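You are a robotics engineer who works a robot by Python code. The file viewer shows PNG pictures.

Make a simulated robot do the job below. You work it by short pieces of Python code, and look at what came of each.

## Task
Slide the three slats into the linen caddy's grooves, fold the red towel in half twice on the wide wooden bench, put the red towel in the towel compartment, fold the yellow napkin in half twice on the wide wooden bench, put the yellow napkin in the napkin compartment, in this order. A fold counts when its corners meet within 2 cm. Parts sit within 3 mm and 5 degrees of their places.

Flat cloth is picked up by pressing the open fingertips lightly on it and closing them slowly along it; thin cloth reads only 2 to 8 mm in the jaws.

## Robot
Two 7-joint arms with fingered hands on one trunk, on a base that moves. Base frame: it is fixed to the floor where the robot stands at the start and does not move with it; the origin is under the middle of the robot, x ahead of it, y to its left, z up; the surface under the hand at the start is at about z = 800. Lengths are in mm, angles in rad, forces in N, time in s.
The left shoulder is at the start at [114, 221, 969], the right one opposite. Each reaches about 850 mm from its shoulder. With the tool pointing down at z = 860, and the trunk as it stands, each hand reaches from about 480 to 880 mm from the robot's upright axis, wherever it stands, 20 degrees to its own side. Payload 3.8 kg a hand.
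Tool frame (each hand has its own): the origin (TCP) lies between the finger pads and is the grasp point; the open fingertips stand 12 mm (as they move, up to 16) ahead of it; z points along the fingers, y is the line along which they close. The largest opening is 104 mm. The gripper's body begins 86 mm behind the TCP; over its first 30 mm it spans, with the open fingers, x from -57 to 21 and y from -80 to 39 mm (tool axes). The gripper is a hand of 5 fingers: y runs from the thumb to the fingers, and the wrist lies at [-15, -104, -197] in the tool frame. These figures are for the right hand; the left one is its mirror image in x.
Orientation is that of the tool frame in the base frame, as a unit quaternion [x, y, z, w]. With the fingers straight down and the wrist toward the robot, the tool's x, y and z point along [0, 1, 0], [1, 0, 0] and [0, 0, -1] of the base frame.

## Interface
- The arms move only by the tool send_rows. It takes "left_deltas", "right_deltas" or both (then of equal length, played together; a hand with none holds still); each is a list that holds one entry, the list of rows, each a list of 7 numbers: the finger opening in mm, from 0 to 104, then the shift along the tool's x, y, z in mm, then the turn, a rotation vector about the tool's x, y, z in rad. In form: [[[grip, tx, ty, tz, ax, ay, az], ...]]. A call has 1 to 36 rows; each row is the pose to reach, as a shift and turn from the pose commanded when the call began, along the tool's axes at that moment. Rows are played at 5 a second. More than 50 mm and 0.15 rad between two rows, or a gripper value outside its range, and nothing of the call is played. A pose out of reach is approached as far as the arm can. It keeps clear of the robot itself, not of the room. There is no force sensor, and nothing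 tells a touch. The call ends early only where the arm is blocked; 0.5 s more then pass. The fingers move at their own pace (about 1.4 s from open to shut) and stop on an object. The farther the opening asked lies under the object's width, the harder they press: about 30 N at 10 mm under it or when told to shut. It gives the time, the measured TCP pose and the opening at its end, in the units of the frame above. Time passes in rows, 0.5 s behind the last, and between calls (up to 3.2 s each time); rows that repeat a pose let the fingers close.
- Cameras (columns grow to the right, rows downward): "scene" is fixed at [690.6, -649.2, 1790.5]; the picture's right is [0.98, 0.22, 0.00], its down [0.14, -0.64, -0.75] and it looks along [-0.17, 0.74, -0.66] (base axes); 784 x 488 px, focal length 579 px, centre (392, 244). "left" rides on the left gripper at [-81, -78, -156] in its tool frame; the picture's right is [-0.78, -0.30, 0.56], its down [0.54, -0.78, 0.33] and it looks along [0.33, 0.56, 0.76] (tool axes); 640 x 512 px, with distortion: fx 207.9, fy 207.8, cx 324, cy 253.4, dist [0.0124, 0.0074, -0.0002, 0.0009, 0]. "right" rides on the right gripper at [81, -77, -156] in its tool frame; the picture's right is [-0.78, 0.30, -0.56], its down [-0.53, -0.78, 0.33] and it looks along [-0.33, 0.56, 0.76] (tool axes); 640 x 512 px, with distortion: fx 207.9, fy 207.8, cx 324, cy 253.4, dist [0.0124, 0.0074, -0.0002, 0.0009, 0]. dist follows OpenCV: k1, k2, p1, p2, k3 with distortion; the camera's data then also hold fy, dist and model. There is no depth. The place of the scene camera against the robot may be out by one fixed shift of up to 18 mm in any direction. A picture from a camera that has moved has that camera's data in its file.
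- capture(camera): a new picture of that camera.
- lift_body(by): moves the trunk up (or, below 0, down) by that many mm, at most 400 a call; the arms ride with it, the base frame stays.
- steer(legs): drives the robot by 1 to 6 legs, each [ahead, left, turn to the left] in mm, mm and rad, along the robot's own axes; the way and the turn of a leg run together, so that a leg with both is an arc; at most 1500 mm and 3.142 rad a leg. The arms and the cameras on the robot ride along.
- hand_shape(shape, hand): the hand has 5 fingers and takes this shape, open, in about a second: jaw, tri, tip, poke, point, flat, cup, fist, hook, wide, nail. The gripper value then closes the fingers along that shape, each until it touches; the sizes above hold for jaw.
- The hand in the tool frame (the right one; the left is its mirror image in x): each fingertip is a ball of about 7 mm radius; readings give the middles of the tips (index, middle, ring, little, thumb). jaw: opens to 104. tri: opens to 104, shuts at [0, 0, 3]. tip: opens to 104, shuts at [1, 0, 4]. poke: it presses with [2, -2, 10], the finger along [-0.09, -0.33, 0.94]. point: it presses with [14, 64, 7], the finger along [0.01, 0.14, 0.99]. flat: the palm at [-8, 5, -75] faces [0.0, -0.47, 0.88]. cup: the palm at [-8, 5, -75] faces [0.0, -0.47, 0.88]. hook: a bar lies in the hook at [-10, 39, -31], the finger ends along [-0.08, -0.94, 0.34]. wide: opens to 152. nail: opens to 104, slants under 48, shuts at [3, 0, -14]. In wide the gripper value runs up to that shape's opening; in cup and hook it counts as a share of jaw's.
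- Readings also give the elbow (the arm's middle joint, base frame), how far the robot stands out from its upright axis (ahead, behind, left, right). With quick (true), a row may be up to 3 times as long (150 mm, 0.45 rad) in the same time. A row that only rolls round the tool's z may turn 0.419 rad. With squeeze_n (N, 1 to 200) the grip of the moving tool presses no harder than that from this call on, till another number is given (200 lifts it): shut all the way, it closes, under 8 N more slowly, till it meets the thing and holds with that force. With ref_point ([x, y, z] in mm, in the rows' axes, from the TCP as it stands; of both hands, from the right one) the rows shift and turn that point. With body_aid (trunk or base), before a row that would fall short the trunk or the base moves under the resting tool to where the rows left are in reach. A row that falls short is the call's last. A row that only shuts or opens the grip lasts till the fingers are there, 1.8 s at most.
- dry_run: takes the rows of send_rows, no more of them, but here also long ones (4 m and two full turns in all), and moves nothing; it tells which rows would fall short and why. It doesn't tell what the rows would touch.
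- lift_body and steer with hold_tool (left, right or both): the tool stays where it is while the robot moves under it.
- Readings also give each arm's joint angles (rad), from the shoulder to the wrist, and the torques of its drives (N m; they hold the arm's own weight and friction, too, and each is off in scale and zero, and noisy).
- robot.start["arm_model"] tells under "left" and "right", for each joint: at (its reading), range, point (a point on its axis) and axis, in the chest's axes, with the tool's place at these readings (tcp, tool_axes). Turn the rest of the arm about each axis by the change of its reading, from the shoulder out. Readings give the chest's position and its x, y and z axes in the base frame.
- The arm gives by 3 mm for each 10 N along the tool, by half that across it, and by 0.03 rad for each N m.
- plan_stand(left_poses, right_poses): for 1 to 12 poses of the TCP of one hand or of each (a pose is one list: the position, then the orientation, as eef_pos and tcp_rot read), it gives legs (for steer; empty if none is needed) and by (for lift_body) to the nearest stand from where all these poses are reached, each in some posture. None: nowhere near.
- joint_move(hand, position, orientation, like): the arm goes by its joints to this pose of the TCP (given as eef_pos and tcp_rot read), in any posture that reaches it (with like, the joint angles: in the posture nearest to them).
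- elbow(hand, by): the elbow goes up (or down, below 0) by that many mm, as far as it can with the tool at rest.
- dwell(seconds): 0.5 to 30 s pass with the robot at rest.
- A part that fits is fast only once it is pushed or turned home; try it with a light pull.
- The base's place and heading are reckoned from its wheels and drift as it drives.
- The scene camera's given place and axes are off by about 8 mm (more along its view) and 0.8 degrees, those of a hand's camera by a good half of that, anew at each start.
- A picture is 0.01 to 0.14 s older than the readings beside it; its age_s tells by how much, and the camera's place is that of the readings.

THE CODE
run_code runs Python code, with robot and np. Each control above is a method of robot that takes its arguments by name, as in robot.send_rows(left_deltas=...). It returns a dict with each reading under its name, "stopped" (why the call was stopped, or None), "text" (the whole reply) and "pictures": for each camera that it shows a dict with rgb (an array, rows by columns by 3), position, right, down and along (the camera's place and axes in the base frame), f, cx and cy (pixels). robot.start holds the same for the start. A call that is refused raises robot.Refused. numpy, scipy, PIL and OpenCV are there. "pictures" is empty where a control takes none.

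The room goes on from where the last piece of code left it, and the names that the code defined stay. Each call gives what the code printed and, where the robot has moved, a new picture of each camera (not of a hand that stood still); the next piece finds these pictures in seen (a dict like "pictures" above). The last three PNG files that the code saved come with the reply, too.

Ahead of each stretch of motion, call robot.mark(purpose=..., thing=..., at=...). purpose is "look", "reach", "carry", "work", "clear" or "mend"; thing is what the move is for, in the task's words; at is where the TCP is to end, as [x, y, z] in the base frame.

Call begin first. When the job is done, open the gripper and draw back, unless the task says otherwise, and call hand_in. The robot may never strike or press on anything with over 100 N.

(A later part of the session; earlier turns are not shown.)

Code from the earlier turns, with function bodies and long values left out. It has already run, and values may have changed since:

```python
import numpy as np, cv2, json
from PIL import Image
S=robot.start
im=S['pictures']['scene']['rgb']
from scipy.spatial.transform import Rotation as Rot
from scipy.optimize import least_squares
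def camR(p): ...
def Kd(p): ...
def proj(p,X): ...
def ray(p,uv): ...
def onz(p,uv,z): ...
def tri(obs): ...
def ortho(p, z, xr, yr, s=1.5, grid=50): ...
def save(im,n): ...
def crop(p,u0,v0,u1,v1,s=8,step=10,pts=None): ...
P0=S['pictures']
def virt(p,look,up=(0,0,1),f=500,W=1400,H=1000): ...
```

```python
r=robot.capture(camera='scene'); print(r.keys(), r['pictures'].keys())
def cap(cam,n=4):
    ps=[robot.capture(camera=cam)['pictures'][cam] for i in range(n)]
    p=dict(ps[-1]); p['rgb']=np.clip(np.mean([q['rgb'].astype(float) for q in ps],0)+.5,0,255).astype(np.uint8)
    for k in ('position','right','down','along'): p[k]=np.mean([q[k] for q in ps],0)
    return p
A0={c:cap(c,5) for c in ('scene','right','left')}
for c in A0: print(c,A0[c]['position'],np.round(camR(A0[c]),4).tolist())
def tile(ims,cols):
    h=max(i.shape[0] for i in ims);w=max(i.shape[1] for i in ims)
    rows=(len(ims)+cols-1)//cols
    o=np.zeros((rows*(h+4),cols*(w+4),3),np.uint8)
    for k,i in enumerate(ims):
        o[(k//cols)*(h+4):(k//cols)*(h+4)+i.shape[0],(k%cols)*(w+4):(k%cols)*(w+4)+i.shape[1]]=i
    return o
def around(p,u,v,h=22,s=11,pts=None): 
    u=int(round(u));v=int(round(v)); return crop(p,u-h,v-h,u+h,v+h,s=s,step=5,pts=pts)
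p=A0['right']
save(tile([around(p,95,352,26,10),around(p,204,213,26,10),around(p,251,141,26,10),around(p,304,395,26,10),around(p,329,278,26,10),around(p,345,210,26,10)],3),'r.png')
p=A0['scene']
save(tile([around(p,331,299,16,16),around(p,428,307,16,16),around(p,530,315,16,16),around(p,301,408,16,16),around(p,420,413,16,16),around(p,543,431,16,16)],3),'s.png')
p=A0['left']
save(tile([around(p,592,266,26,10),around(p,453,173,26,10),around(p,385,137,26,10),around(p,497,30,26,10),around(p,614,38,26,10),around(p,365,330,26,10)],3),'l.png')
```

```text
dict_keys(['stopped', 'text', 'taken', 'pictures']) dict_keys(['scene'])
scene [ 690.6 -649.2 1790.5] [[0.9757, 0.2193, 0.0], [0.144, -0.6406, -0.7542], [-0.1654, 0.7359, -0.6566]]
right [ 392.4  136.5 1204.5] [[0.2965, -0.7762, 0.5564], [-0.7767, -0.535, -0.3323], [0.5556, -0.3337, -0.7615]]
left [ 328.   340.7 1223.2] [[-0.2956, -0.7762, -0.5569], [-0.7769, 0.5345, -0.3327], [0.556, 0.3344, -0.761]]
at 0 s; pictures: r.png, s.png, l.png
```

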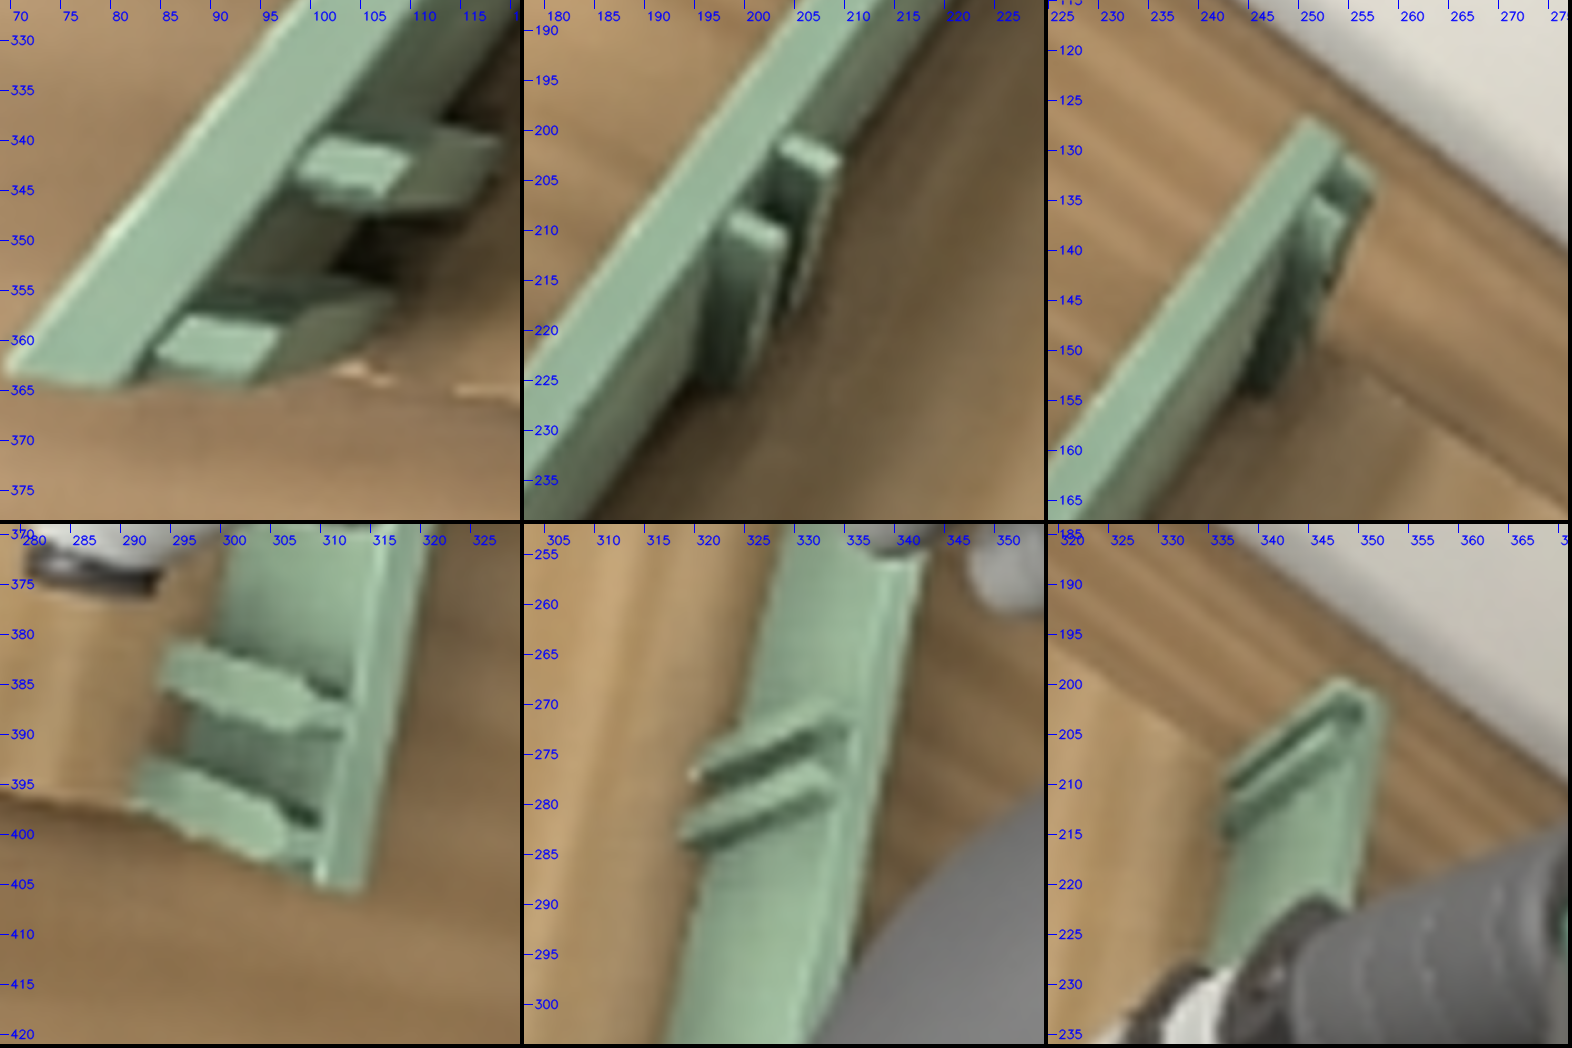

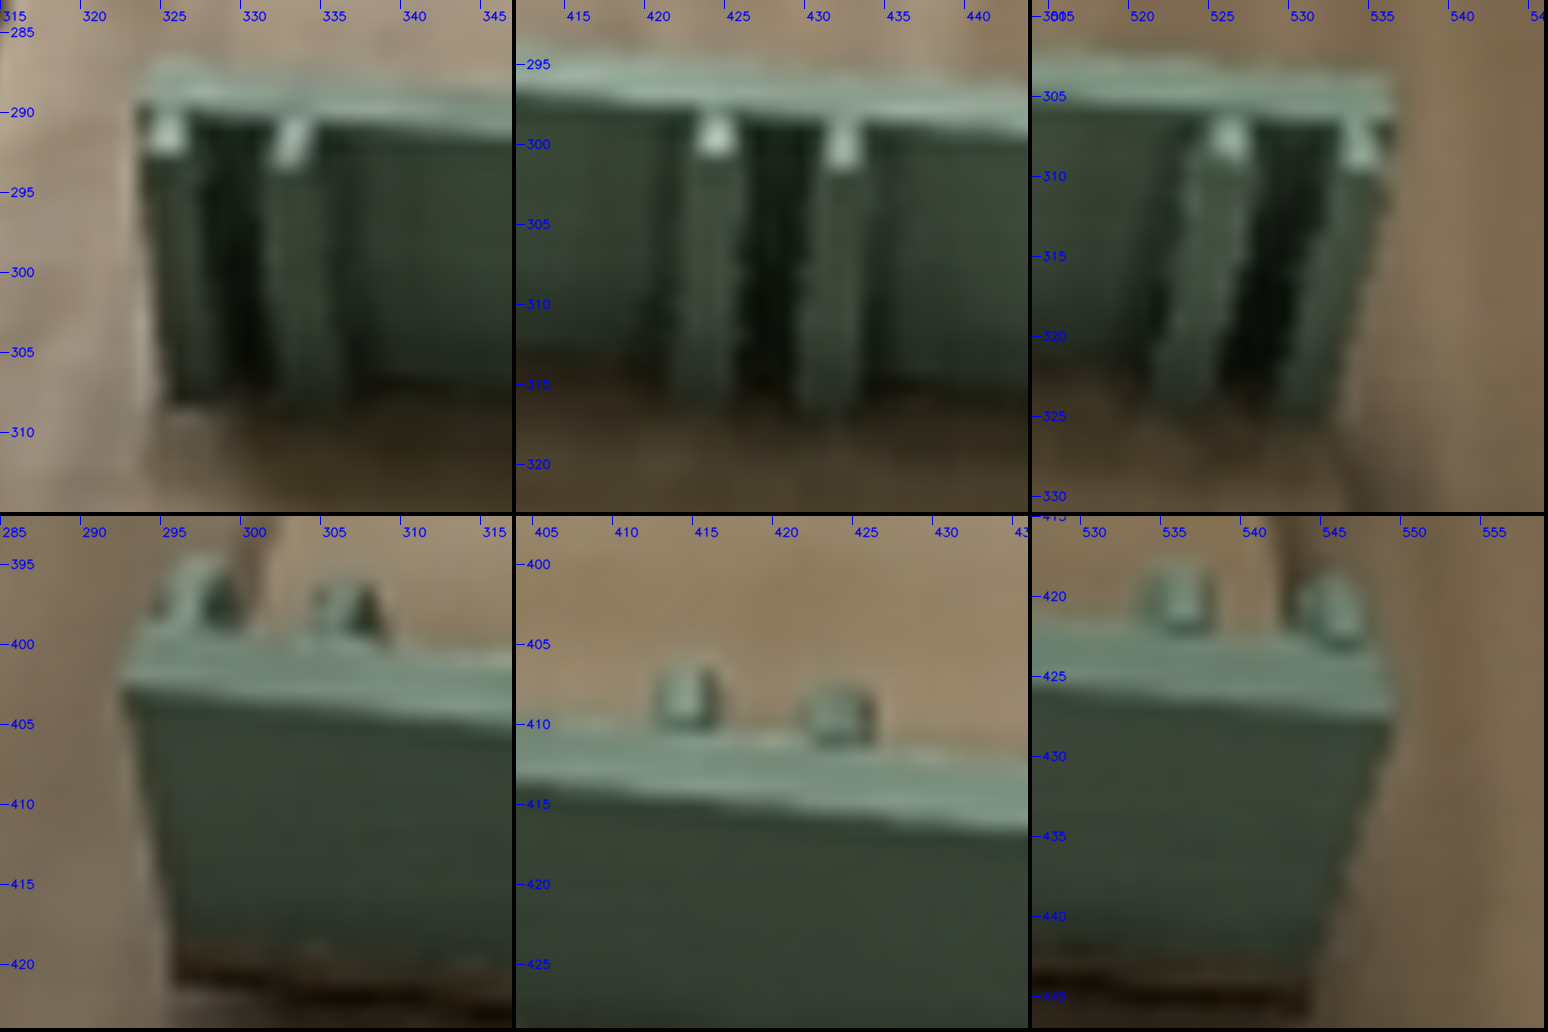

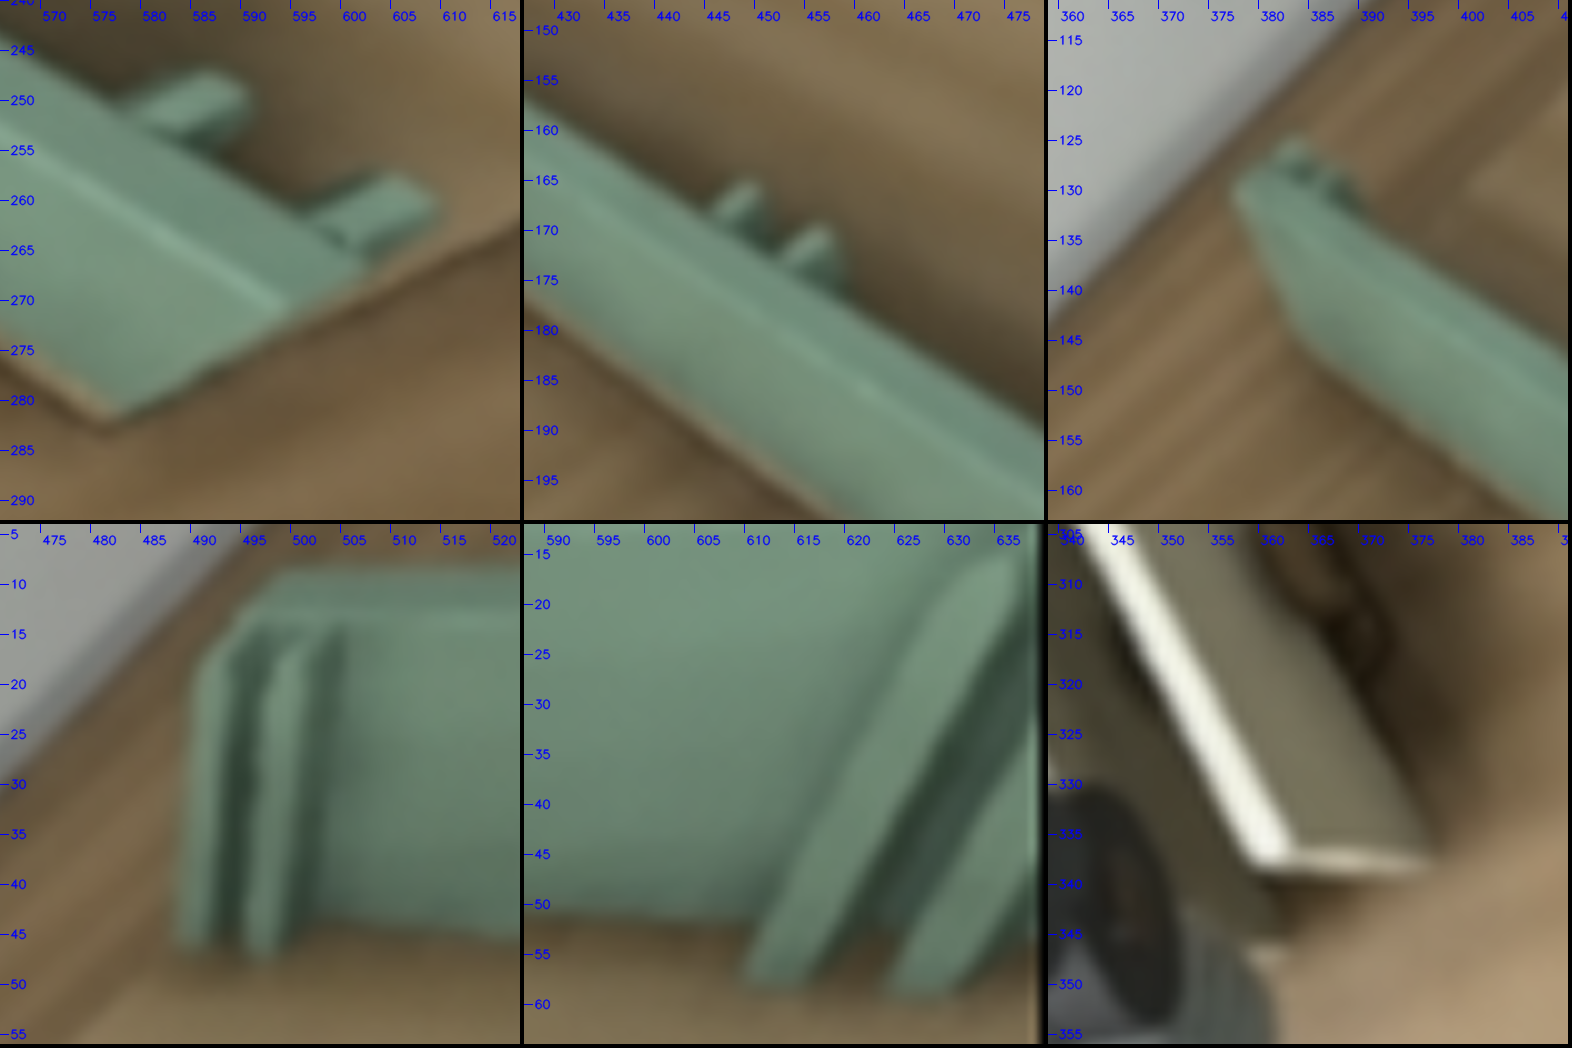

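```python
def corr(p,e):
    """apply mount error e=(dx,dy,dz in camera axes, rotvec in camera axes)"""
    q=dict(p); R=camR(p); u,_,vt=np.linalg.svd(R); R=u@vt
    q['position']=np.array(p['position'],float)+np.array(e[:3])@R
    R2=(R.T@Rot.from_rotvec(e[3:6]).as_matrix()).T
    q['right'],q['down'],q['along']=R2
    return q
def c2w(m,P):
    P=np.asarray(P,float); c,s=np.cos(m['yaw']),np.sin(m['yaw'])
    return np.stack([m['cx']+c*P[...,0]-s*P[...,1],m['cy']+s*P[...,0]+c*P[...,1],m['zt']+P[...,2]],-1)
def cpt(m,k):
    if k[0]=='w': # wall corner: end(-1/1), side, outer(1/0), top(1/0)
        _,e,sd,o,t=k; return c2w(m,[e*m['L'],sd*(m['Wi']+o*m['t']),m['H']*t])
    if k[0]=='r':
        _,g,j,sd=k; return c2w(m,[g*m['g']+(m['gm'] if g==0 else 0)+j*m['a'],sd*(m['Wi']-m['d']/2),m['H']-m['dh']])
obs0={'right':[(('w',-1,1,1,1),(69.3,363.3)),(('w',-1,1,0,1),(81,364.3)),(('r',-1,-1,1),(90.5,360.5)),(('r',-1,1,1),(104.3,342.7)),(('r',0,-1,1),(201.3,209.7)),(('r',0,1,1),(206.5,202.3)),(('r',1,-1,1),(253,136.3)),(('r',1,1,1),(256,132.3)),(('w',1,1,1,1),(251,126.5)),(('w',-1,-1,1,1),(314.3,405.8)),(('w',-1,-1,0,1),(309.3,404.8)),(('w',1,-1,1,1),(353,201.5))],
'scene':[(('r',-1,-1,1),(325.6,291.5)),(('r',-1,1,1),(333.3,292)),(('r',0,-1,1),(424.5,299.5)),(('r',0,1,1),(432.4,300.2)),(('r',1,-1,1),(526.3,307.8)),(('r',1,1,1),(534.4,308.3)),
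(('r',-1,-1,-1),(297,397)),(('r',-1,1,-1),(306.3,397.8)),(('r',0,-1,-1),(414.5,408.3)),(('r',0,1,-1),(424.2,409.2)),(('r',1,-1,-1),(536.2,420)),(('r',1,1,-1),(546,421)),
(('w',-1,-1,1,1),(292.5,402.7)),(('w',1,-1,1,1),(549.5,427.5)),(('w',-1,-1,1,0),(295.7,421.3)),(('w',1,-1,1,0),(544.3,446)),(('w',-1,1,1,1),(324.3,286.5)),(('w',1,1,1,1),(536.3,303.5))],
'left':[(('w',-1,1,1,1),(594.5,271.3)),(('w',-1,1,0,1),(602.5,266.5)),(('w',-1,1,1,0),(576.5,282.8)),(('r',-1,1,1),(584.5,250.2)),(('r',-1,-1,1),(604.5,261.3)),(('r',0,1,1),(448,167)),(('r',0,-1,1),(455,171.7)),(('w',1,1,1,1),(377.5,130)),(('w',1,-1,1,1),(499,8.5)),(('w',1,-1,0,1),(495,12.5))]}
m0=dict(cx=603,cy=86,yaw=.115,zt=800,L=238,Wi=138,t=8,H=60,g=225,gm=0,a=9,d=8,dh=1)
keys=list(m0); cams=['scene','right','left']
sig={'scene':np.r_[[12]*3,[.01]*3],'right':np.r_[[3]*3,[.006]*3],'left':np.r_[[3]*3,[.006]*3]}
def unpack(x): return dict(zip(keys,x[:len(keys)])),{c:x[len(keys)+6*i:len(keys)+6*i+6] for i,c in enumerate(cams)}
def res(x):
    m,E=unpack(x); r=[]
    for c in cams:
        q=corr(A0[c],E[c])
        for k,uv in obs0[c]: r+=list((proj(q,cpt(m,k))-uv)/.4)
        r+=list(E[c]/sig[c])
    r.append((m['zt']-800)/5)
    return np.array(r)
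sol=least_squares(res,np.r_[[m0[k] for k in keys],np.zeros(18)],x_scale='jac')
M,E=unpack(sol.x); sd=np.sqrt(np.diag(np.linalg.inv(sol.jac.T@sol.jac)))
print({k:(round(M[k],3),round(s,2)) for k,s in zip(keys,sd)}); print({c:np.round(E[c],4).tolist() for c in E}); print(np.sqrt(np.mean(sol.fun**2)))
print(sol.fun*.4)
p=A0['scene']
save(tile([crop(p,365,178,415,240,s=12,step=5),crop(p,450,185,500,247,s=12,step=5)],2),'s.png')
```

```text
{'cx': (np.float64(601.27), np.float64(2.98)), 'cy': (np.float64(77.365), np.float64(2.65)), 'yaw': (np.float64(0.111), np.float64(0.0)), 'zt': (np.float64(800.1), np.float64(3.49)), 'L': (np.float64(230.744), np.float64(1.81)), 'Wi': (np.float64(140.346), np.float64(1.13)), 't': (np.float64(8.241), np.float64(0.27)), 'H': (np.float64(59.831), np.float64(1.04)), 'g': (np.float64(217.537), np.float64(1.71)), 'gm': (np.float64(0.181), np.float64(0.36)), 'a': (np.float64(8.786), np.float64(0.14)), 'd': (np.float64(10.138), np.float64(0.52)), 'dh': (np.float64(-0.165), np.float64(0.47))}
{'scene': [4.782, 7.3838, 13.451, -0.006, 0.0028, -0.0006], 'right': [1.4614, -0.491, 4.6522, -0.0007, 0.0044, -0.0022], 'left': [-2.421, 2.7581, -3.9417, 0.0022, -0.0065, 0.0049]}
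0.7003995040734229
[-0.4 -0.1 -0.2  0.  -0.  -0.1  0.2 -0.1  0.1 -0.1  0.3  0.  -0.3 -0.1 -0.3  0.   0.1 -0.1  0.1 -0.   0.1 -0.1  0.3 -0.1  0.1  0.3  0.   0.4  0.4 -0.3 -0.7
 -0.5  0.1  0.5  0.   0.5  0.2  0.2  0.4 -0.2  0.1 -0.  -0.  -0.4 -0.5  0.3  0.3  0.2  0.3 -0.3 -0.3  0.4  0.   0.1 -0.1  0.   0.  -0.4 -0.   0.1 -0.3 -0.2
  0.4 -0.   0.2  0.3  0.2 -0.1  0.6 -0.   0.3 -0.1  0.  -0.2  0.8  0.3 -0.5  0.1  0.4  0.1 -0.7 -0.2 -0.3  0.2 -0.   0.   0.  -0.2  0.2 -0.2 -0.1  0.2 -0.3
  0.4 -0.5  0.1 -0.4  0.3  0. ]
at 0 s; pictures: s.png
```

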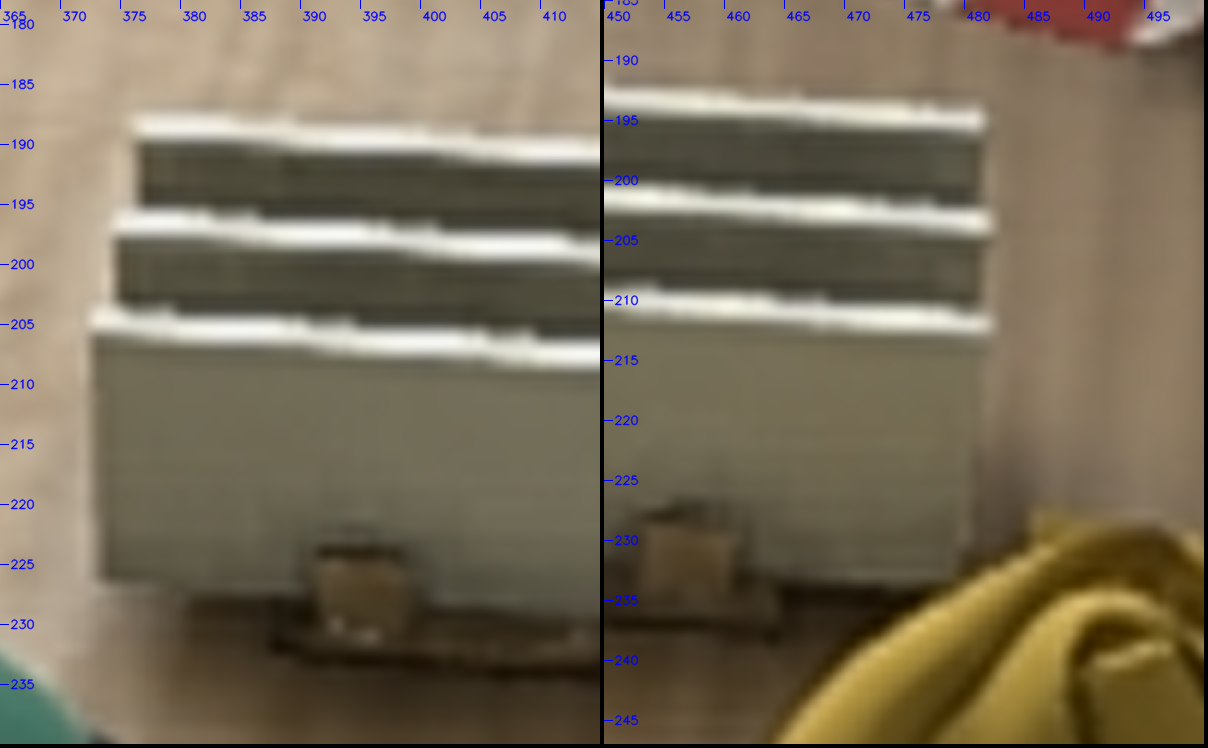

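```python
C0={c:corr(A0[c],E[c]) for c in cams}
print(tri([(C0['scene'],(372.6,204.6)),(C0['left'],(361.3,337.8))]))
print(tri([(C0['scene'],(373.2,226.5)),(C0['left'],(377.5,338))]))
X,_=tri([(C0['scene'],(372.6,204.6)),(C0['left'],(361.3,337.8))]); zs=X[2]
for a,b in [((372.6,204.6),(482.4,212.1)),((374.5,196.4),(482.2,203.5)),((376.1,188.3),(481.8,195.1))]:
    a=onz(C0['scene'],a,zs);b=onz(C0['scene'],b,zs);print(a,b,(a+b)/2,np.linalg.norm(a-b),np.arctan2(*(b-a)[1::-1]))
for g in (-1,0,1): print(c2w(M,[g*M['g'],0,M['H']]))
def toolR(st,h): return Rot.from_quat(st[h+'_tcp_rot']).as_matrix()
def tips(st,h): return np.array(st[h+'_eef_pos'])+np.array(st[h+'_fingertips'])@toolR(S if st is None else st,h).T
ims=[]
for h in ('right','left'):
    T=tips(S,h); uv=proj(C0[h],T)
    ims+=[around(C0[h],*uv[0],30,8,pts=uv),around(C0[h],*uv[4],30,8,pts=uv)]
    uv=proj(C0['scene'],T); ims+=[around(C0['scene'],*uv[:4].mean(0),20,12,pts=uv),around(C0['scene'],*uv[4],20,12,pts=uv)]
save(tile(ims,4),'t.png')
```

```text
(array([392.6, 490.5, 877. ]), [[-0.1, 0.0], [-0.1, -0.1]])
(array([393.3, 488.7, 806.3]), [[-0.0, 0.0], [-0.1, -0.0]])
[392.8 490.7 877. ] [668.8 521.5 877. ] [530.8 506.1 877. ] 277.79556075956435 0.11113902159504417
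[389.1 525.6 877. ] [664.7 556.9 877. ] [526.9 541.2 877. ] 277.33114227049134 0.11315275194365654
[384.7 561.1 877. ] [660.  592.6 877. ] [522.3 576.9 877. ] 277.05442964354063 0.11394680265281901
[385.1  53.2 859.9]
[601.3  77.4 859.9]
[817.5 101.5 859.9]
at 0 s; pictures: t.png
```

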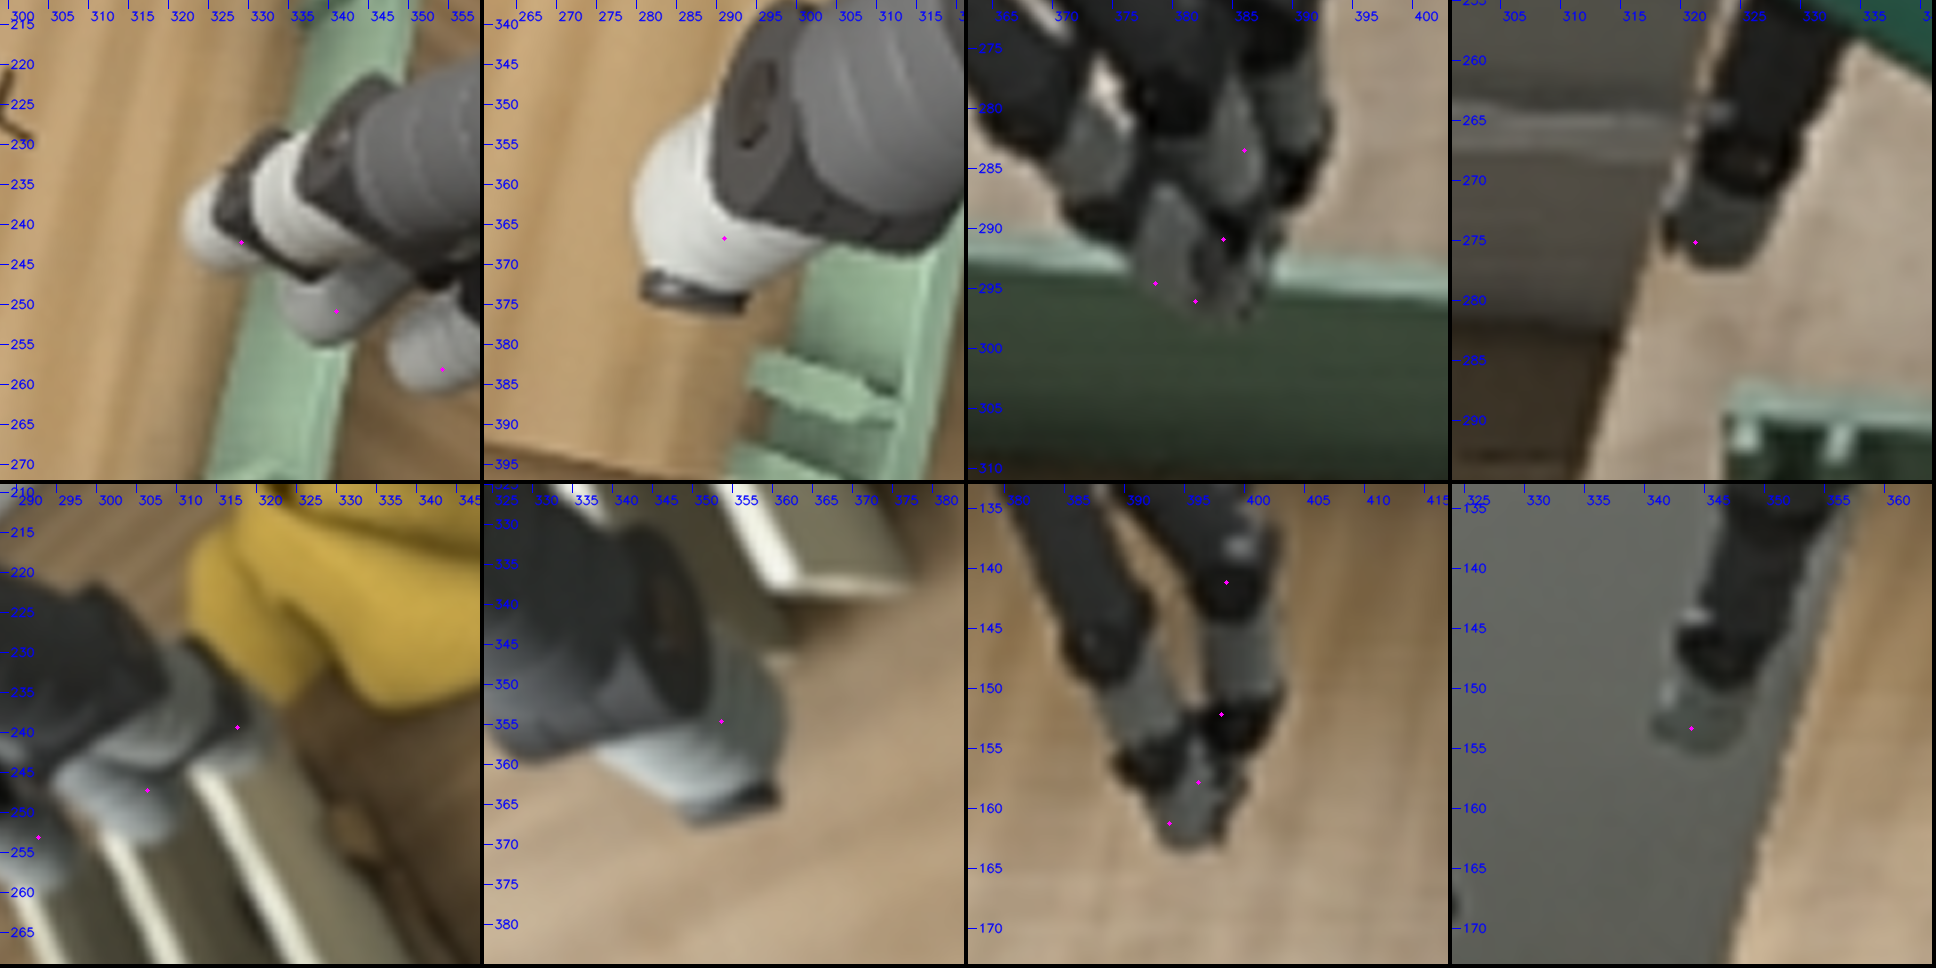

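```python
def Rdown(yaw,pitch=0,roll=0):
    c,s=np.cos(yaw),np.sin(yaw)
    R=np.array([[-s,c,0],[c,s,0],[0,0,-1.]]).T
    return R@Rot.from_rotvec([pitch,0,0]).as_matrix()@Rot.from_rotvec([0,roll,0]).as_matrix()
def pose(p,R): return [float(v) for v in p]+[float(v) for v in Rot.from_matrix(R).as_quat()]
def ps(**k):
    try:
        r=robot.plan_stand(**k); return r['text']
    except robot.Refused as e: return 'REF '+str(e)
yw=.112
G=[(385.1,53.2),(601.3,77.4),(817.5,101.5)]; SL=[(530.8,506.1),(526.9,541.2),(522.3,576.9)]
for h in ('left','right'):
    for g in G: print(h,g,ps(**{h+'_poses':[pose((*g,z),Rdown(yw)) for z in (862,935)]}))
    for sg in (-1,1): print(h,'rack',sg,ps(**{h+'_poses':[pose((*s,z),Rdown(yw+sg*np.pi/2)) for z in (862,935) for s in (SL[0],SL[2])]}))
    for sg in (-1,1): print(h,'all',sg,ps(**{h+'_poses':[pose((*s,z),Rdown(yw+sg*np.pi/2)) for z in (862,935) for s in (SL[0],SL[2])]+[pose((*g,z),Rdown(yw)) for z in (862,935) for g in G]}))
```

```text
left (385.1, 53.2) legs: []
by: 100.0
left (601.3, 77.4) legs: []
by: 100.0
left (817.5, 101.5) legs: [[75.0, -75.0, 0.0], [0.0, 0.0, -0.262]]
by: 0.0
left rack -1 legs: [[75.0, 150.0, 0.0]]
by: 0.0
left rack 1 legs: []
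by: 0.0
left all -1 legs: [[75.0, 150.0, 0.0], [0.0, 0.0, -0.524]]
by: 100.0
left all 1 legs: [[75.0, 150.0, 0.0], [0.0, 0.0, -0.524]]
by: 100.0
right (385.1, 53.2) legs: []
by: 100.0
right (601.3, 77.4) legs: []
by: 0.0
right (817.5, 101.5) legs: [[75.0, 75.0, 0.0], [0.0, 0.0, 0.524]]
by: 0.0
right rack -1 legs: [[0.0, 525.0, 0.0], [0.0, 0.0, 0.262]]
by: 0.0
right rack 1 legs: [[0.0, 375.0, 0.0], [0.0, 0.0, 0.262]]
by: 0.0
right all -1 legs: [[0.0, 450.0, 0.0], [0.0, 0.0, 0.524]]
by: 0.0
right all 1 legs: [[0.0, 300.0, 0.0], [0.0, 0.0, 1.047]]
by: 0.0
at 0 s; pictures: scene
```

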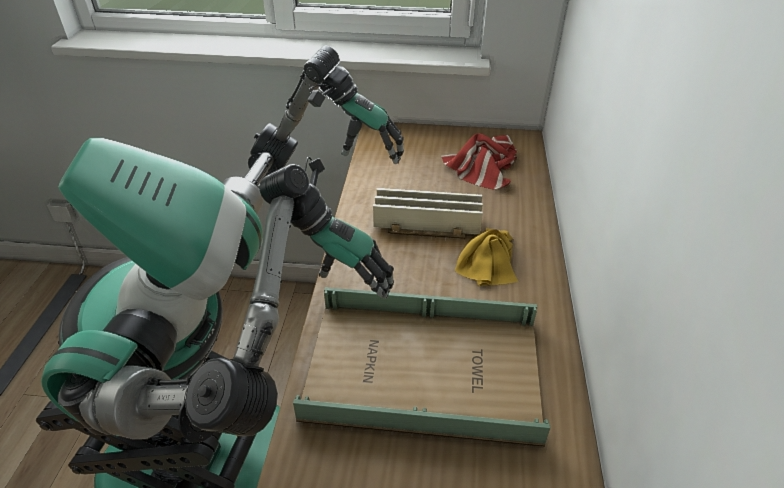

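```python
AM=S['arm_model']
def rodr(a,t):
    a=np.asarray(a,float);a=a/np.linalg.norm(a);K=np.array([[0,-a[2],a[1]],[a[2],0,-a[0]],[-a[1],a[0],0]])
    return np.eye(3)+np.sin(t)*K+(1-np.cos(t))*K@K
def orth(R):
    u,_,vt=np.linalg.svd(np.array(R,float));return u@vt
ARM={h:dict(at=np.array(AM[h]['at']),rng=np.array(AM[h]['range']),pt=np.array(AM[h]['point']),ax=np.array(AM[h]['axis']),tcp=np.array(AM[h]['tcp']),R=orth(np.array(AM[h]['tool_axes']).T)) for h in ('left','right')}
def fk(h,q,chest):
    a=ARM[h];R=chest[1].copy();t=np.array(chest[0],float);pts=[];axs=[]
    for i in range(7):
        pts.append(R@a['pt'][i]+t);axs.append(R@a['ax'][i])
        Ri=rodr(a['ax'][i],q[i]-a['at'][i]); t=t+R@(a['pt'][i]-Ri@a['pt'][i]);R=R@Ri
    return R@a['tcp']+t,R@a['R'],np.array(pts),np.array(axs)
def chest_of(st): return (np.array(st['chest position'],float),orth(np.array(st['chest axes']).T))
def ik(h,p,R,chest,q0,iters=60,center=0.0):
    q=np.array(q0,float);lo,hi=ARM[h]['rng'].T
    for it in range(iters):
        pp,RR,pts,axs=fk(h,q,chest)
        e=np.r_[(p-pp)/300,Rot.from_matrix(R@RR.T).as_rotvec()]
        if np.linalg.norm(e)<1e-4 and (center==0 or it>iters*0.6):break
        J=np.r_[np.cross(axs,pp-pts).T/300,axs.T]
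        W=np.ones(7)
        for k in range(3):
            Jw=J*W; Ji=Jw.T@np.linalg.inv(Jw@Jw.T+2e-4*np.eye(6)); dq=Ji@e
            if center:
                u=(q-(lo+hi)/2)/((hi-lo)/2); g=-center*u**7*W; dq=dq+g-Ji@(Jw@g)
            bad=((q+dq>hi)&(q>=hi-1e-6))|((q+dq<lo)&(q<=lo+1e-6))
            if not bad.any():break
            W[bad]=0
        dq*=min(1,.35/max(abs(dq).max(),1e-9)); q=np.clip(q+dq,lo,hi)
    pp,RR,pts,_=fk(h,q,chest)
    return q,np.linalg.norm(p-pp),np.linalg.norm(Rot.from_matrix(R@RR.T).as_rotvec()),pts
def margin(h,q):
    lo,hi=ARM[h]['rng'].T; return np.minimum(q-lo,hi-q).min()
ch0=chest_of(S)
print(fk('left',S['left_joint angles'],ch0)[:3])
def move_chest(ch,dx,dy,dth,base=(3.8,2.1)):
    Rz=rodr([0,0,1],dth);b=np.array([*base,0]);return (b+Rz@(ch[0]-b)+[dx,dy,0],Rz@ch[1])
np.set_printoptions(precision=2)
q0=np.array(S['left_joint angles'])
for roll in (0,.35,-.35):
  print('roll',roll)
  for nm,p,y in [('rack-',SL[0],yw-np.pi/2),('rack+',SL[0],yw+np.pi/2),('g0',G[0],yw),('g1',G[1],yw),('g2',G[2],yw)]:
    for z in (862,935):
        q,ep,er,pts=ik('left',np.array([*p,z]),Rdown(y,0,roll),ch0,q0,center=.3)
        print(nm,z,q,round(ep,1),round(er,3),'elbow',pts[3].round(),'wrist',pts[5].round())
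```

```text
(array([ 406. ,  421.1, 1069.5]), array([[-0.,  1., -0.],
       [ 1.,  0., -0.],
       [-0., -0., -1.]]), array([[ 114.6,  151.6,  969.4],
       [ 114.6,  220.7,  969.4],
       [ 114.5,  308.3,  970. ],
       [ 129.9,  512.5,  996.3],
       [ 188.2,  507.1, 1088.3],
       [ 301.6,  436.1, 1266.8],
       [ 334.6,  436.2, 1222.9]]))
roll 0
rack- 862 [-0.61  1.95  0.97  0.93  2.41 -1.76 -1.68] 0.0 0.0 elbow [ 233.  483. 1027.] wrist [ 534.  612. 1059.]
rack- 935 [-0.55  2.05  1.04  0.78  2.4  -1.91 -1.64] 0.0 0.0 elbow [ 249.  468. 1051.] wrist [ 534.  612. 1132.]
rack+ 862 [-0.01  2.21  0.24  1.68  1.55 -1.57  1.99] 0.0 0.0 elbow [ 209.  451. 1125.] wrist [ 528.  401. 1059.]
rack+ 935 [ 0.07  2.28  0.27  1.58  1.63 -1.66  1.87] 0.0 0.0 elbow [ 201.  437. 1148.] wrist [ 528.  401. 1132.]
g0 862 [-0.4   2.49  1.35  2.51  1.55 -1.46  1.94] 0.4 0.001 elbow [ 295.  374. 1142.] wrist [ 280.   56. 1059.]
g0 935 [-0.18  2.46  1.37  2.39  1.8  -1.46  1.75] 0.0 0.0 elbow [ 249.  382. 1174.] wrist [ 280.   56. 1132.]
g1 862 [-0.68  2.51  1.26  1.87  1.32 -1.3   1.4 ] 0.0 0.0 elbow [ 340.  369. 1085.] wrist [ 496.   81. 1059.]
g1 935 [-0.59  2.53  1.33  1.78  1.46 -1.39  1.28] 0.0 0.0 elbow [ 329.  364. 1110.] wrist [ 496.   81. 1132.]
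g2 862 [-0.98  2.57  1.44  0.97  1.26 -1.22  1.  ] 182.7 0.419 elbow [ 370.  355. 1020.] wrist [ 684.  260. 1055.]
g2 935 [-0.89  2.57  1.49  0.92  1.31 -1.3   0.95] 189.2 0.452 elbow [ 364.  355. 1044.] wrist [ 674.  272. 1121.]
roll 0.35
rack- 862 [ 1.09  1.43 -0.34  1.32  2.05 -1.62 -1.66] 0.0 0.0 elbow [168. 509. 950.] wrist [ 466.  604. 1052.]
rack- 935 [-0.1   1.76  0.74  1.22  2.33 -1.6  -1.69] 0.0 0.0 elbow [ 168.  503. 1026.] wrist [ 466.  604. 1125.]
rack+ 862 [-0.31  2.36  0.38  1.34  1.7  -1.76  1.69] 0.0 0.0 elbow [ 273.  418. 1118.] wrist [ 596.  408. 1052.]
rack+ 935 [-0.23  2.43  0.37  1.24  1.74 -1.85  1.56] 0.0 0.0 elbow [ 267.  403. 1142.] wrist [ 596.  408. 1125.]
g0 862 [-0.91  2.57  1.71  2.34  1.47 -2.01  1.92] 27.8 0.279 elbow [ 364.  355. 1046.] wrist [ 319.   30. 1070.]
g0 935 [-0.18  2.57  1.35  2.24  1.85 -1.66  1.7 ] 36.0 0.224 elbow [ 258.  356. 1187.] wrist [ 306.   32. 1151.]
g1 862 [-0.87  2.57  1.44  1.75  1.2  -1.76  1.31] 61.0 0.216 elbow [ 363.  355. 1050.] wrist [ 520.   66. 1059.]
g1 935 [-0.81  2.57  1.55  1.69  1.25 -1.82  1.21] 62.3 0.214 elbow [ 357.  355. 1066.] wrist [ 519.   74. 1124.]
g2 862 [-0.98  2.57  1.44  0.98  1.1  -1.54  1.04] 248.8 0.636 elbow [ 370.  355. 1021.] wrist [ 682.  254. 1054.]
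g2 935 [-0.9   2.57  1.49  0.95  1.15 -1.59  0.98] 250.7 0.656 elbow [ 365.  355. 1042.] wrist [ 674.  265. 1113.]
roll -0.35
rack- 862 [-0.73  2.31  0.49  0.51  2.86 -2.01 -1.75] 11.9 0.034 elbow [ 311.  428. 1038.] wrist [ 586.  608. 1043.]
rack- 935 [-0.49  2.3   0.39  0.64  2.86 -2.01 -1.65] 26.2 0.079 elbow [ 287.  431. 1080.] wrist [ 570.  596. 1112.]
rack+ 862 [ 0.34  2.01  0.01  1.97  1.25 -1.46  2.28] 0.0 0.0 elbow [ 149.  484. 1094.] wrist [ 461.  393. 1042.]
rack+ 935 [ 0.4   2.12  0.08  1.88  1.4  -1.51  2.16] 0.0 0.0 elbow [ 141.  469. 1124.] wrist [ 461.  393. 1115.]
g0 862 [-0.73  2.26  1.56  2.51  1.39 -1.4   1.91] 33.2 0.081 elbow [ 301.  428. 1062.] wrist [ 311.   99. 1065.]
g0 935 [-0.25  2.19  1.39  2.51  1.7  -1.27  1.83] 9.2 0.023 elbow [ 232.  442. 1122.] wrist [ 282.  117. 1124.]
g1 862 [-0.57  2.33  1.08  1.99  1.36 -0.91  1.53] 0.0 0.0 elbow [ 301.  414. 1087.] wrist [ 488.  147. 1042.]
g1 935 [-0.49  2.34  1.19  1.91  1.55 -1.03  1.39] 0.0 0.0 elbow [ 292.  411. 1105.] wrist [ 488.  147. 1115.]
g2 862 [-1.15  2.57  1.89  1.02  1.17 -1.07  0.89] 116.9 0.239 elbow [374. 356. 989.] wrist [ 672.  254. 1084.]
g2 935 [-0.92  2.57  1.51  0.91  1.52 -1.04  0.9 ] 126.1 0.285 elbow [ 366.  355. 1037.] wrist [ 678.  276. 1108.]
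at 0 s; pictures: none, as the robot has not moved
```

```python
def rotv(a,t):  # vectorised rotation about unit axis a
    a=np.asarray(a,float);a=a/np.linalg.norm(a);K=np.array([[0,-a[2],a[1]],[a[2],0,-a[0]],[-a[1],a[0],0]])
    t=np.asarray(t)[...,None,None];return np.eye(3)+np.sin(t)*K+(1-np.cos(t))*(K@K)
def ang_about(a,u,v):
    u=u-(u@a)[...,None]*a; v=v-(v@a)[...,None]*a
    return np.arctan2(np.cross(u,v)@a,(u*v).sum(-1))
def decomp(R,a1,a2,a3):
    # R = R1 R2 R3
    A=a1@a3-(a1@a2)*(a2@a3);B=a1@np.cross(a2,a3);C=(R@a3)@a1-(a1@a2)*(a2@a3)
    ph=np.arctan2(B,A);d=np.arccos(np.clip(C/np.hypot(A,B),-1,1));out=[]
    for s in (1,-1):
        t2=ph+s*d;R2=rotv(a2,t2);t1=ang_about(a1,R2@a3,R@a3)
        R3=np.swapaxes(rotv(a1,t1)@R2,-1,-2)@R;n=np.cross(a3,a2);t3=ang_about(a3,np.broadcast_to(n,R3.shape[:-1]),R3@n)
        out.append(np.stack([t1,t2,t3],-1))
    return out
for h in ARM:
    a=ARM[h];a['ax']=a['ax']/np.linalg.norm(a['ax'],axis=1,keepdims=True)
    q4=np.linspace(.2,2.513,300);w=a['pt'][3]+rotv(a['ax'][3],q4-a['at'][3])@(a['pt'][5]-a['pt'][3])-a['pt'][1]
    a['q4']=q4;a['dist']=np.linalg.norm(w,axis=1);a['wt']=a['R'].T@(a['pt'][5]-a['tcp'])
    print(a['dist'].max(),a['dist'].min(),a['wt'])
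SW=np.linspace(-np.pi,np.pi,72,endpoint=False)
def ikall(h,p,R,chest):
    a=ARM[h];pc=chest[1].T@(np.asarray(p,float)-chest[0]);Rc=chest[1].T@R
    w=pc+Rc@a['wt']-a['pt'][1];D=np.linalg.norm(w)
    if D>a['dist'][0] or D<a['dist'][-1]: return np.zeros((0,7)),np.zeros((0,3))
    q4=np.interp(-D,-a['dist'],a['q4']);R4=rodr(a['ax'][3],q4-a['at'][3])
    w0=a['pt'][3]+R4@(a['pt'][5]-a['pt'][3])-a['pt'][1]
    n=np.cross(w0,w);R0=rodr(n,np.arctan2(np.linalg.norm(n),w0@w))
    Rs=rotv(w,SW)@R0;Rw=np.swapaxes(Rs@R4,-1,-2)@Rc@a['R'].T
    el=(a['pt'][1]+Rs@(a['pt'][3]-a['pt'][1]))@chest[1].T+chest[0]
    Q=[]
    for s in decomp(Rs,*a['ax'][:3]):
        for t in decomp(Rw,*a['ax'][4:]):
            Q.append(np.c_[s+a['at'][:3],np.full(len(SW),q4),t+a['at'][4:]])
    Q=np.concatenate(Q);el=np.tile(el,(4,1));mid=a['rng'].mean(1);Q=(Q-mid+np.pi)%(2*np.pi)-np.pi+mid
    ok=((Q>=a['rng'][:,0])&(Q<=a['rng'][:,1])).all(1)
    return Q[ok],el[ok]
def best(h,p,R,chest,filt=None):
    Q,el=ikall(h,p,R,chest)
    if filt is not None and len(Q): k=filt(Q,el);Q=Q[k];el=el[k]
    if not len(Q):return -1,None,None
    lo,hi=ARM[h]['rng'].T;m=np.minimum(Q-lo,hi-Q);m[:,3]=np.minimum(Q[:,3]-.4,hi[3]-Q[:,3]);m=m.min(1);i=m.argmax();return m[i],Q[i],el[i]
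for nm,p,y in [('rack-',SL[0],yw-np.pi/2),('rack+',SL[0],yw+np.pi/2),('g0',G[0],yw),('g1',G[1],yw),('g2',G[2],yw)]:
    print(nm,best('left',(*p,862),Rdown(y),ch0))
out=[]
for sg in (-1,1):
 for roll in (0,-.3):
  for dy in range(0,451,50):
   for back in (0,60):
    for th in np.arange(-1.0,.11,.2):
        dx=-.112*dy-back
        ch=move_chest(ch0,dx,dy,th)
        ms=[best('left',(*p,z),Rdown(y,0,roll),ch)[0] for p,y in [(SL[0],yw+sg*np.pi/2),(SL[2],yw+sg*np.pi/2),(G[0],yw),(G[1],yw),(G[2],yw)] for z in (865,935)]
        out.append((min(ms),sg,roll,dy,back,round(th,2),np.round(ms,2)))
out.sort(key=lambda t:-t[0])
for o in out[:15]:print(o)
```

```text
622.7480843729843 250.32261644465095 [  15.05 -104.44 -197.22]
622.9032188660996 250.27068471035676 [ -14.94 -104.47 -197.2 ]
rack- (np.float64(0.3617022074034342), array([-0.3 ,  2.17,  0.21,  0.93, -0.26,  1.65,  1.25]), array([ 243.27,  458.81, 1082.69]))
rack+ (np.float64(0.3975308303358087), array([-0.03,  2.17,  0.29,  1.68, -1.63,  1.61, -1.15]), array([ 208.04,  457.41, 1115.43]))
g0 (-1, None, None)
g1 (np.float64(0.6081460819522269), array([ 2.36,  0.65, -1.77,  1.87, -1.88,  1.37, -1.77]), array([ 346.26,  374.03, 1063.8 ]))
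g2 (np.float64(0.10364645168087272), array([ 1.88, -0.04, -0.62,  0.5 , -2.76,  1.32, -2.71]), array([406.66, 192.65, 972.77]))
(np.float64(0.286334545359193), -1, -0.3, 300, 0, np.float64(-0.6), array([0.49, 0.4 , 0.39, 0.3 , 0.29, 0.31, 0.61, 0.5 , 0.48, 0.34]))
(np.float64(0.23047958932642976), -1, -0.3, 350, 0, np.float64(-0.8), array([0.36, 0.33, 0.27, 0.23, 0.29, 0.28, 0.53, 0.47, 0.57, 0.44]))
(np.float64(0.21227369577485433), -1, 0, 250, 0, np.float64(-0.6), array([0.4 , 0.38, 0.34, 0.3 , 0.27, 0.21, 0.42, 0.36, 0.42, 0.24]))
(np.float64(0.21227369577485433), 1, 0, 250, 0, np.float64(-0.6), array([0.24, 0.26, 0.36, 0.4 , 0.27, 0.21, 0.42, 0.36, 0.42, 0.24]))
(np.float64(0.15770355551154935), -1, 0, 300, 0, np.float64(-0.8), array([0.25, 0.26, 0.16, 0.17, 0.24, 0.16, 0.4 , 0.3 , 0.51, 0.36]))
(np.float64(0.15770355551154935), 1, 0, 300, 0, np.float64(-0.8), array([0.32, 0.35, 0.34, 0.44, 0.24, 0.16, 0.4 , 0.3 , 0.51, 0.36]))
(np.float64(0.1556031108285798), 1, 0, 300, 0, np.float64(-1.0), array([0.31, 0.41, 0.37, 0.47, 0.16, 0.19, 0.49, 0.41, 0.61, 0.54]))
(np.float64(0.15221973029766955), 1, 0, 250, 0, np.float64(-0.8), array([0.33, 0.43, 0.39, 0.48, 0.15, 0.16, 0.45, 0.39, 0.65, 0.55]))
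(np.float64(0.1486631680620607), -1, 0, 200, 0, np.float64(-0.6), array([0.36, 0.33, 0.31, 0.26, 0.15, 0.15, 0.39, 0.32, 0.65, 0.52]))
(np.float64(0.1486631680620607), 1, 0, 200, 0, np.float64(-0.6), array([0.32, 0.35, 0.44, 0.48, 0.15, 0.15, 0.39, 0.32, 0.65, 0.52]))
(np.float64(0.14825755794697448), 1, -0.3, 300, 0, np.float64(-0.6), array([0.17, 0.19, 0.15, 0.25, 0.29, 0.31, 0.61, 0.5 , 0.48, 0.34]))
(np.float64(0.14347200824264084), -1, 0, 150, 0, np.float64(-0.4), array([0.51, 0.42, 0.43, 0.33, 0.14, 0.2 , 0.47, 0.37, 0.51, 0.35]))
(np.float64(0.14347200824264084), 1, 0, 150, 0, np.float64(-0.4), array([0.31, 0.26, 0.37, 0.4 , 0.14, 0.2 , 0.47, 0.37, 0.51, 0.35]))
(np.float64(0.13827391315044402), 1, 0, 350, 0, np.float64(-1.0), array([0.3 , 0.4 , 0.32, 0.42, 0.19, 0.14, 0.44, 0.38, 0.54, 0.39]))
(np.float64(0.13434357631963856), -1, 0, 250, 0, np.float64(-0.8), array([0.2 , 0.2 , 0.13, 0.14, 0.15, 0.16, 0.45, 0.39, 0.65, 0.55]))
at 0 s; pictures: none, as the robot has not moved
```

```python
from scipy.spatial.transform import Slerp
ST=dict(S)
def meas(h,st=None):
    st=st or ST; return np.array(st[h+'_eef_pos'],float),Rot.from_quat(st[h+'_tcp_rot']).as_matrix()
CMD={h:[*meas(h),104.] for h in ('left','right')}
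CMD['left'][1]=Rdown(0);CMD['right'][1]=Rdown(0)
def sync(*hs):
    for h in hs or ('left','right'): CMD[h][0],CMD[h][1]=meas(h)
def upd(r):
    for k,v in r.items():
        if k!='pictures': ST[k]=v
    return r
def dense(start,wps,blend=40):
    """wps: (p,R,g[,blend]) -> densely sampled, corner-blended path"""
    W=[(np.array(start[0],float),start[1],start[2],0)]
    for w in wps:
        W.append((np.array(W[-1][0] if w[0] is None else w[0],float),W[-1][1] if w[1] is None else w[1],W[-1][2] if w[2] is None else w[2],w[3] if len(w)>3 else blend))
    P=np.array([w[0] for w in W]);Gp=np.array([w[2] for w in W],float);Q=Rot.from_matrix(np.array([w[1] for w in W]))
    Ls=np.array([max(np.linalg.norm(P[i+1]-P[i]),330*(Q[i].inv()*Q[i+1]).magnitude(),1e-3) for i in range(len(W)-1)])
    sl=Slerp(np.arange(len(W)),Q)
    def at(u):
        u=np.clip(u,0,len(W)-1);i=np.minimum(u.astype(int),len(W)-2);f=(u-i)
        return P[i]+(P[i+1]-P[i])*f[:,None],sl(u),Gp[i]+(Gp[i+1]-Gp[i])*f
    out=[];u0=0;t=np.linspace(0,1,40)
    for i in range(1,len(W)):
        b=min(W[i][3],Ls[i-1]*.5,Ls[i]*.5) if i<len(W)-1 else 0
        ua=i-b/Ls[i-1];out.append(at(u0+(ua-u0)*t))
        if b>0:
            ub=i+b/Ls[i];a=at(ua+(i-ua)*t);c=at(i+(ub-i)*t)
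            out.append((a[0]+(c[0]-a[0])*t[:,None],a[1]*Rot.from_rotvec((a[1].inv()*c[1]).as_rotvec()*t[:,None]),a[2]+(c[2]-a[2])*t));u0=ub
        else:u0=i
    return np.concatenate([o[0] for o in out]),Rot.concatenate([o[1] for o in out]),np.concatenate([o[2] for o in out])
def plan(h,wps,v=44,w=.135,blend=40,n=None,start=None,ramp=2.0):
    P,Q,Gp=dense(start or CMD[h],wps,blend)
    d=np.maximum(np.linalg.norm(np.diff(P,axis=0),axis=1)/v,(Q[:-1].inv()*Q[1:]).magnitude()/w)+1e-7
    s=np.r_[0,np.cumsum(d)];N=n or max(1,int(np.ceil(s[-1]+ramp)))
    k=np.arange(N)+.5;vel=np.minimum(1,np.minimum(k,N-k)/max(ramp,1e-6));u=np.cumsum(vel)/vel.sum()*s[-1];u=np.minimum(u,s[-1])
    Rr=Slerp(s,Q)(u).as_matrix()
    return [(np.array([np.interp(x,s,P[:,j]) for j in range(3)]),Rr[i],float(np.interp(x,s,Gp))) for i,x in enumerate(u)]
def rows(h,tr):
    p0,R0,_=CMD[h]
    return [[round(float(g),2),*[round(float(x),3) for x in R0.T@(p-p0)],*[round(float(x),5) for x in Rot.from_matrix(R0.T@R).as_rotvec()]] for p,R,g in tr]
def report(hs=('left','right')):
    for h in hs:
        p,R=meas(h)
        print(h,'pos',p,'err',(p-CMD[h][0]).round(1),'rot err',np.round(Rot.from_matrix(R@CMD[h][1].T).as_rotvec(),3).tolist(),'grip',ST[h+'_grip_width'],'q',ST[h+'_joint angles'],'elbow',ST[h+'_elbow'])
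    print('chest',ST['chest position'],'bow',round(np.arcsin(-ST['chest axes'][0][2]),3),'base',ST['robot x, y, heading'],'t',ST['time'])
PICS=[]
def go(left=None,right=None,quiet=False,**kw):
    T={h:list(t) for h,t in (('left',left),('right',right)) if t}
    N=max(len(t) for t in T.values())
    for h in T:T[h]+=[T[h][-1]]*(N-len(T[h]))
    for i in range(0,N,36):
        r=upd(robot.send_rows(**{h+'_deltas':[rows(h,T[h][i:i+36])] for h in T},**kw))
        for h in T: CMD[h]=list(T[h][i:i+36][-1])
        if r['stopped']:
            print('STOPPED',r['stopped']);report(T);sync(*T);return r
    if not quiet: report(T)
    return r
def dry(left=None,right=None):
    T={h:list(t) for h,t in (('left',left),('right',right)) if t}
    N=max(len(t) for t in T.values())
    for h in T:T[h]+=[T[h][-1]]*(N-len(T[h]))
    idx=np.unique(np.round(np.linspace(0,N-1,min(N,36))).astype(int))
    try: r=robot.dry_run(**{h+'_deltas':[rows(h,[T[h][i] for i in idx])] for h in T})
    except robot.Refused as e: print('REF',e);return
    print(r['text']);return r
for sg in (-1,1):
  for roll in (0,-.35):
    Rr=Rdown(yw+sg*np.pi/2,0,roll);Rg=Rdown(yw,0,roll)
    print('---',sg,roll)
    r=dry(left=plan('left',[((*SL[0],940),Rr,20),((*SL[0],866),Rr,20,0),((*SL[0],945),Rr,20),((*G[1],945),Rg,20),((*G[1],866),Rg,20)]))
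print(r)
```

```text
--- -1 0
left hand would fall short: row 26, 27, 28, 29 (row 26: the arm would meet the other arm; short by 6.0 mm and 0.017 rad; the last pose is in reach with the trunk moved by 50.0 mm; with body_aid the robot looks for a place from which the rows are in reach)
left fingertips at the last pose, as now bent (base frame): [[658.0, 78.0, 864.0], [658.0, 95.0, 863.0], [657.0, 112.0, 867.0], [652.0, 126.0, 886.0], [542.0, 71.0, 865.0]]
--- -1 -0.35
left hand would fall short: row 11, 12, 13, 14, 15, 16 (row 11: joint 5, 6 at its end (1 is at the shoulder); short by 9.0 mm and 0.07 rad; another posture of the arm reaches the last pose; with body_aid the robot looks for a place from which the rows are in reach)
left fingertips at the last pose, as now bent (base frame): [[659.0, 77.0, 866.0], [658.0, 93.0, 859.0], [657.0, 110.0, 857.0], [652.0, 130.0, 870.0], [542.0, 70.0, 865.0]]
--- 1 0
left hand would fall short: row 28, 29, 30, 31 (row 28: the arm would meet the other arm; short by 36.0 mm and 0.14 rad; the last pose is in reach with the trunk moved by 50.0 mm; with body_aid the robot looks for a place from which the rows are in reach)
left fingertips at the last pose, as now bent (base frame): [[658.0, 78.0, 864.0], [658.0, 95.0, 863.0], [657.0, 112.0, 867.0], [652.0, 126.0, 886.0], [542.0, 71.0, 865.0]]
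--- 1 -0.35
every row is in reach
left fingertips at the last pose, as now bent (base frame): [[659.0, 77.0, 866.0], [658.0, 93.0, 859.0], [657.0, 110.0, 857.0], [652.0, 130.0, 870.0], [542.0, 70.0, 865.0]]
{'stopped': None, 'text': 'every row is in reach\nleft fingertips at the last pose, as now bent (base frame): [[659.0, 77.0, 866.0], [658.0, 93.0, 859.0], [657.0, 110.0, 857.0], [652.0, 130.0, 870.0], [542.0, 70.0, 865.0]]', 'every row is in reach': '', 'left fingertips at the last pose, as now bent (base frame)': [[659.0, 77.0, 866.0], [658.0, 93.0, 859.0], [657.0, 110.0, 857.0], [652.0, 130.0, 870.0], [542.0, 70.0, 865.0]], 'pictures': {}}
at 0 s; pictures: scene
```

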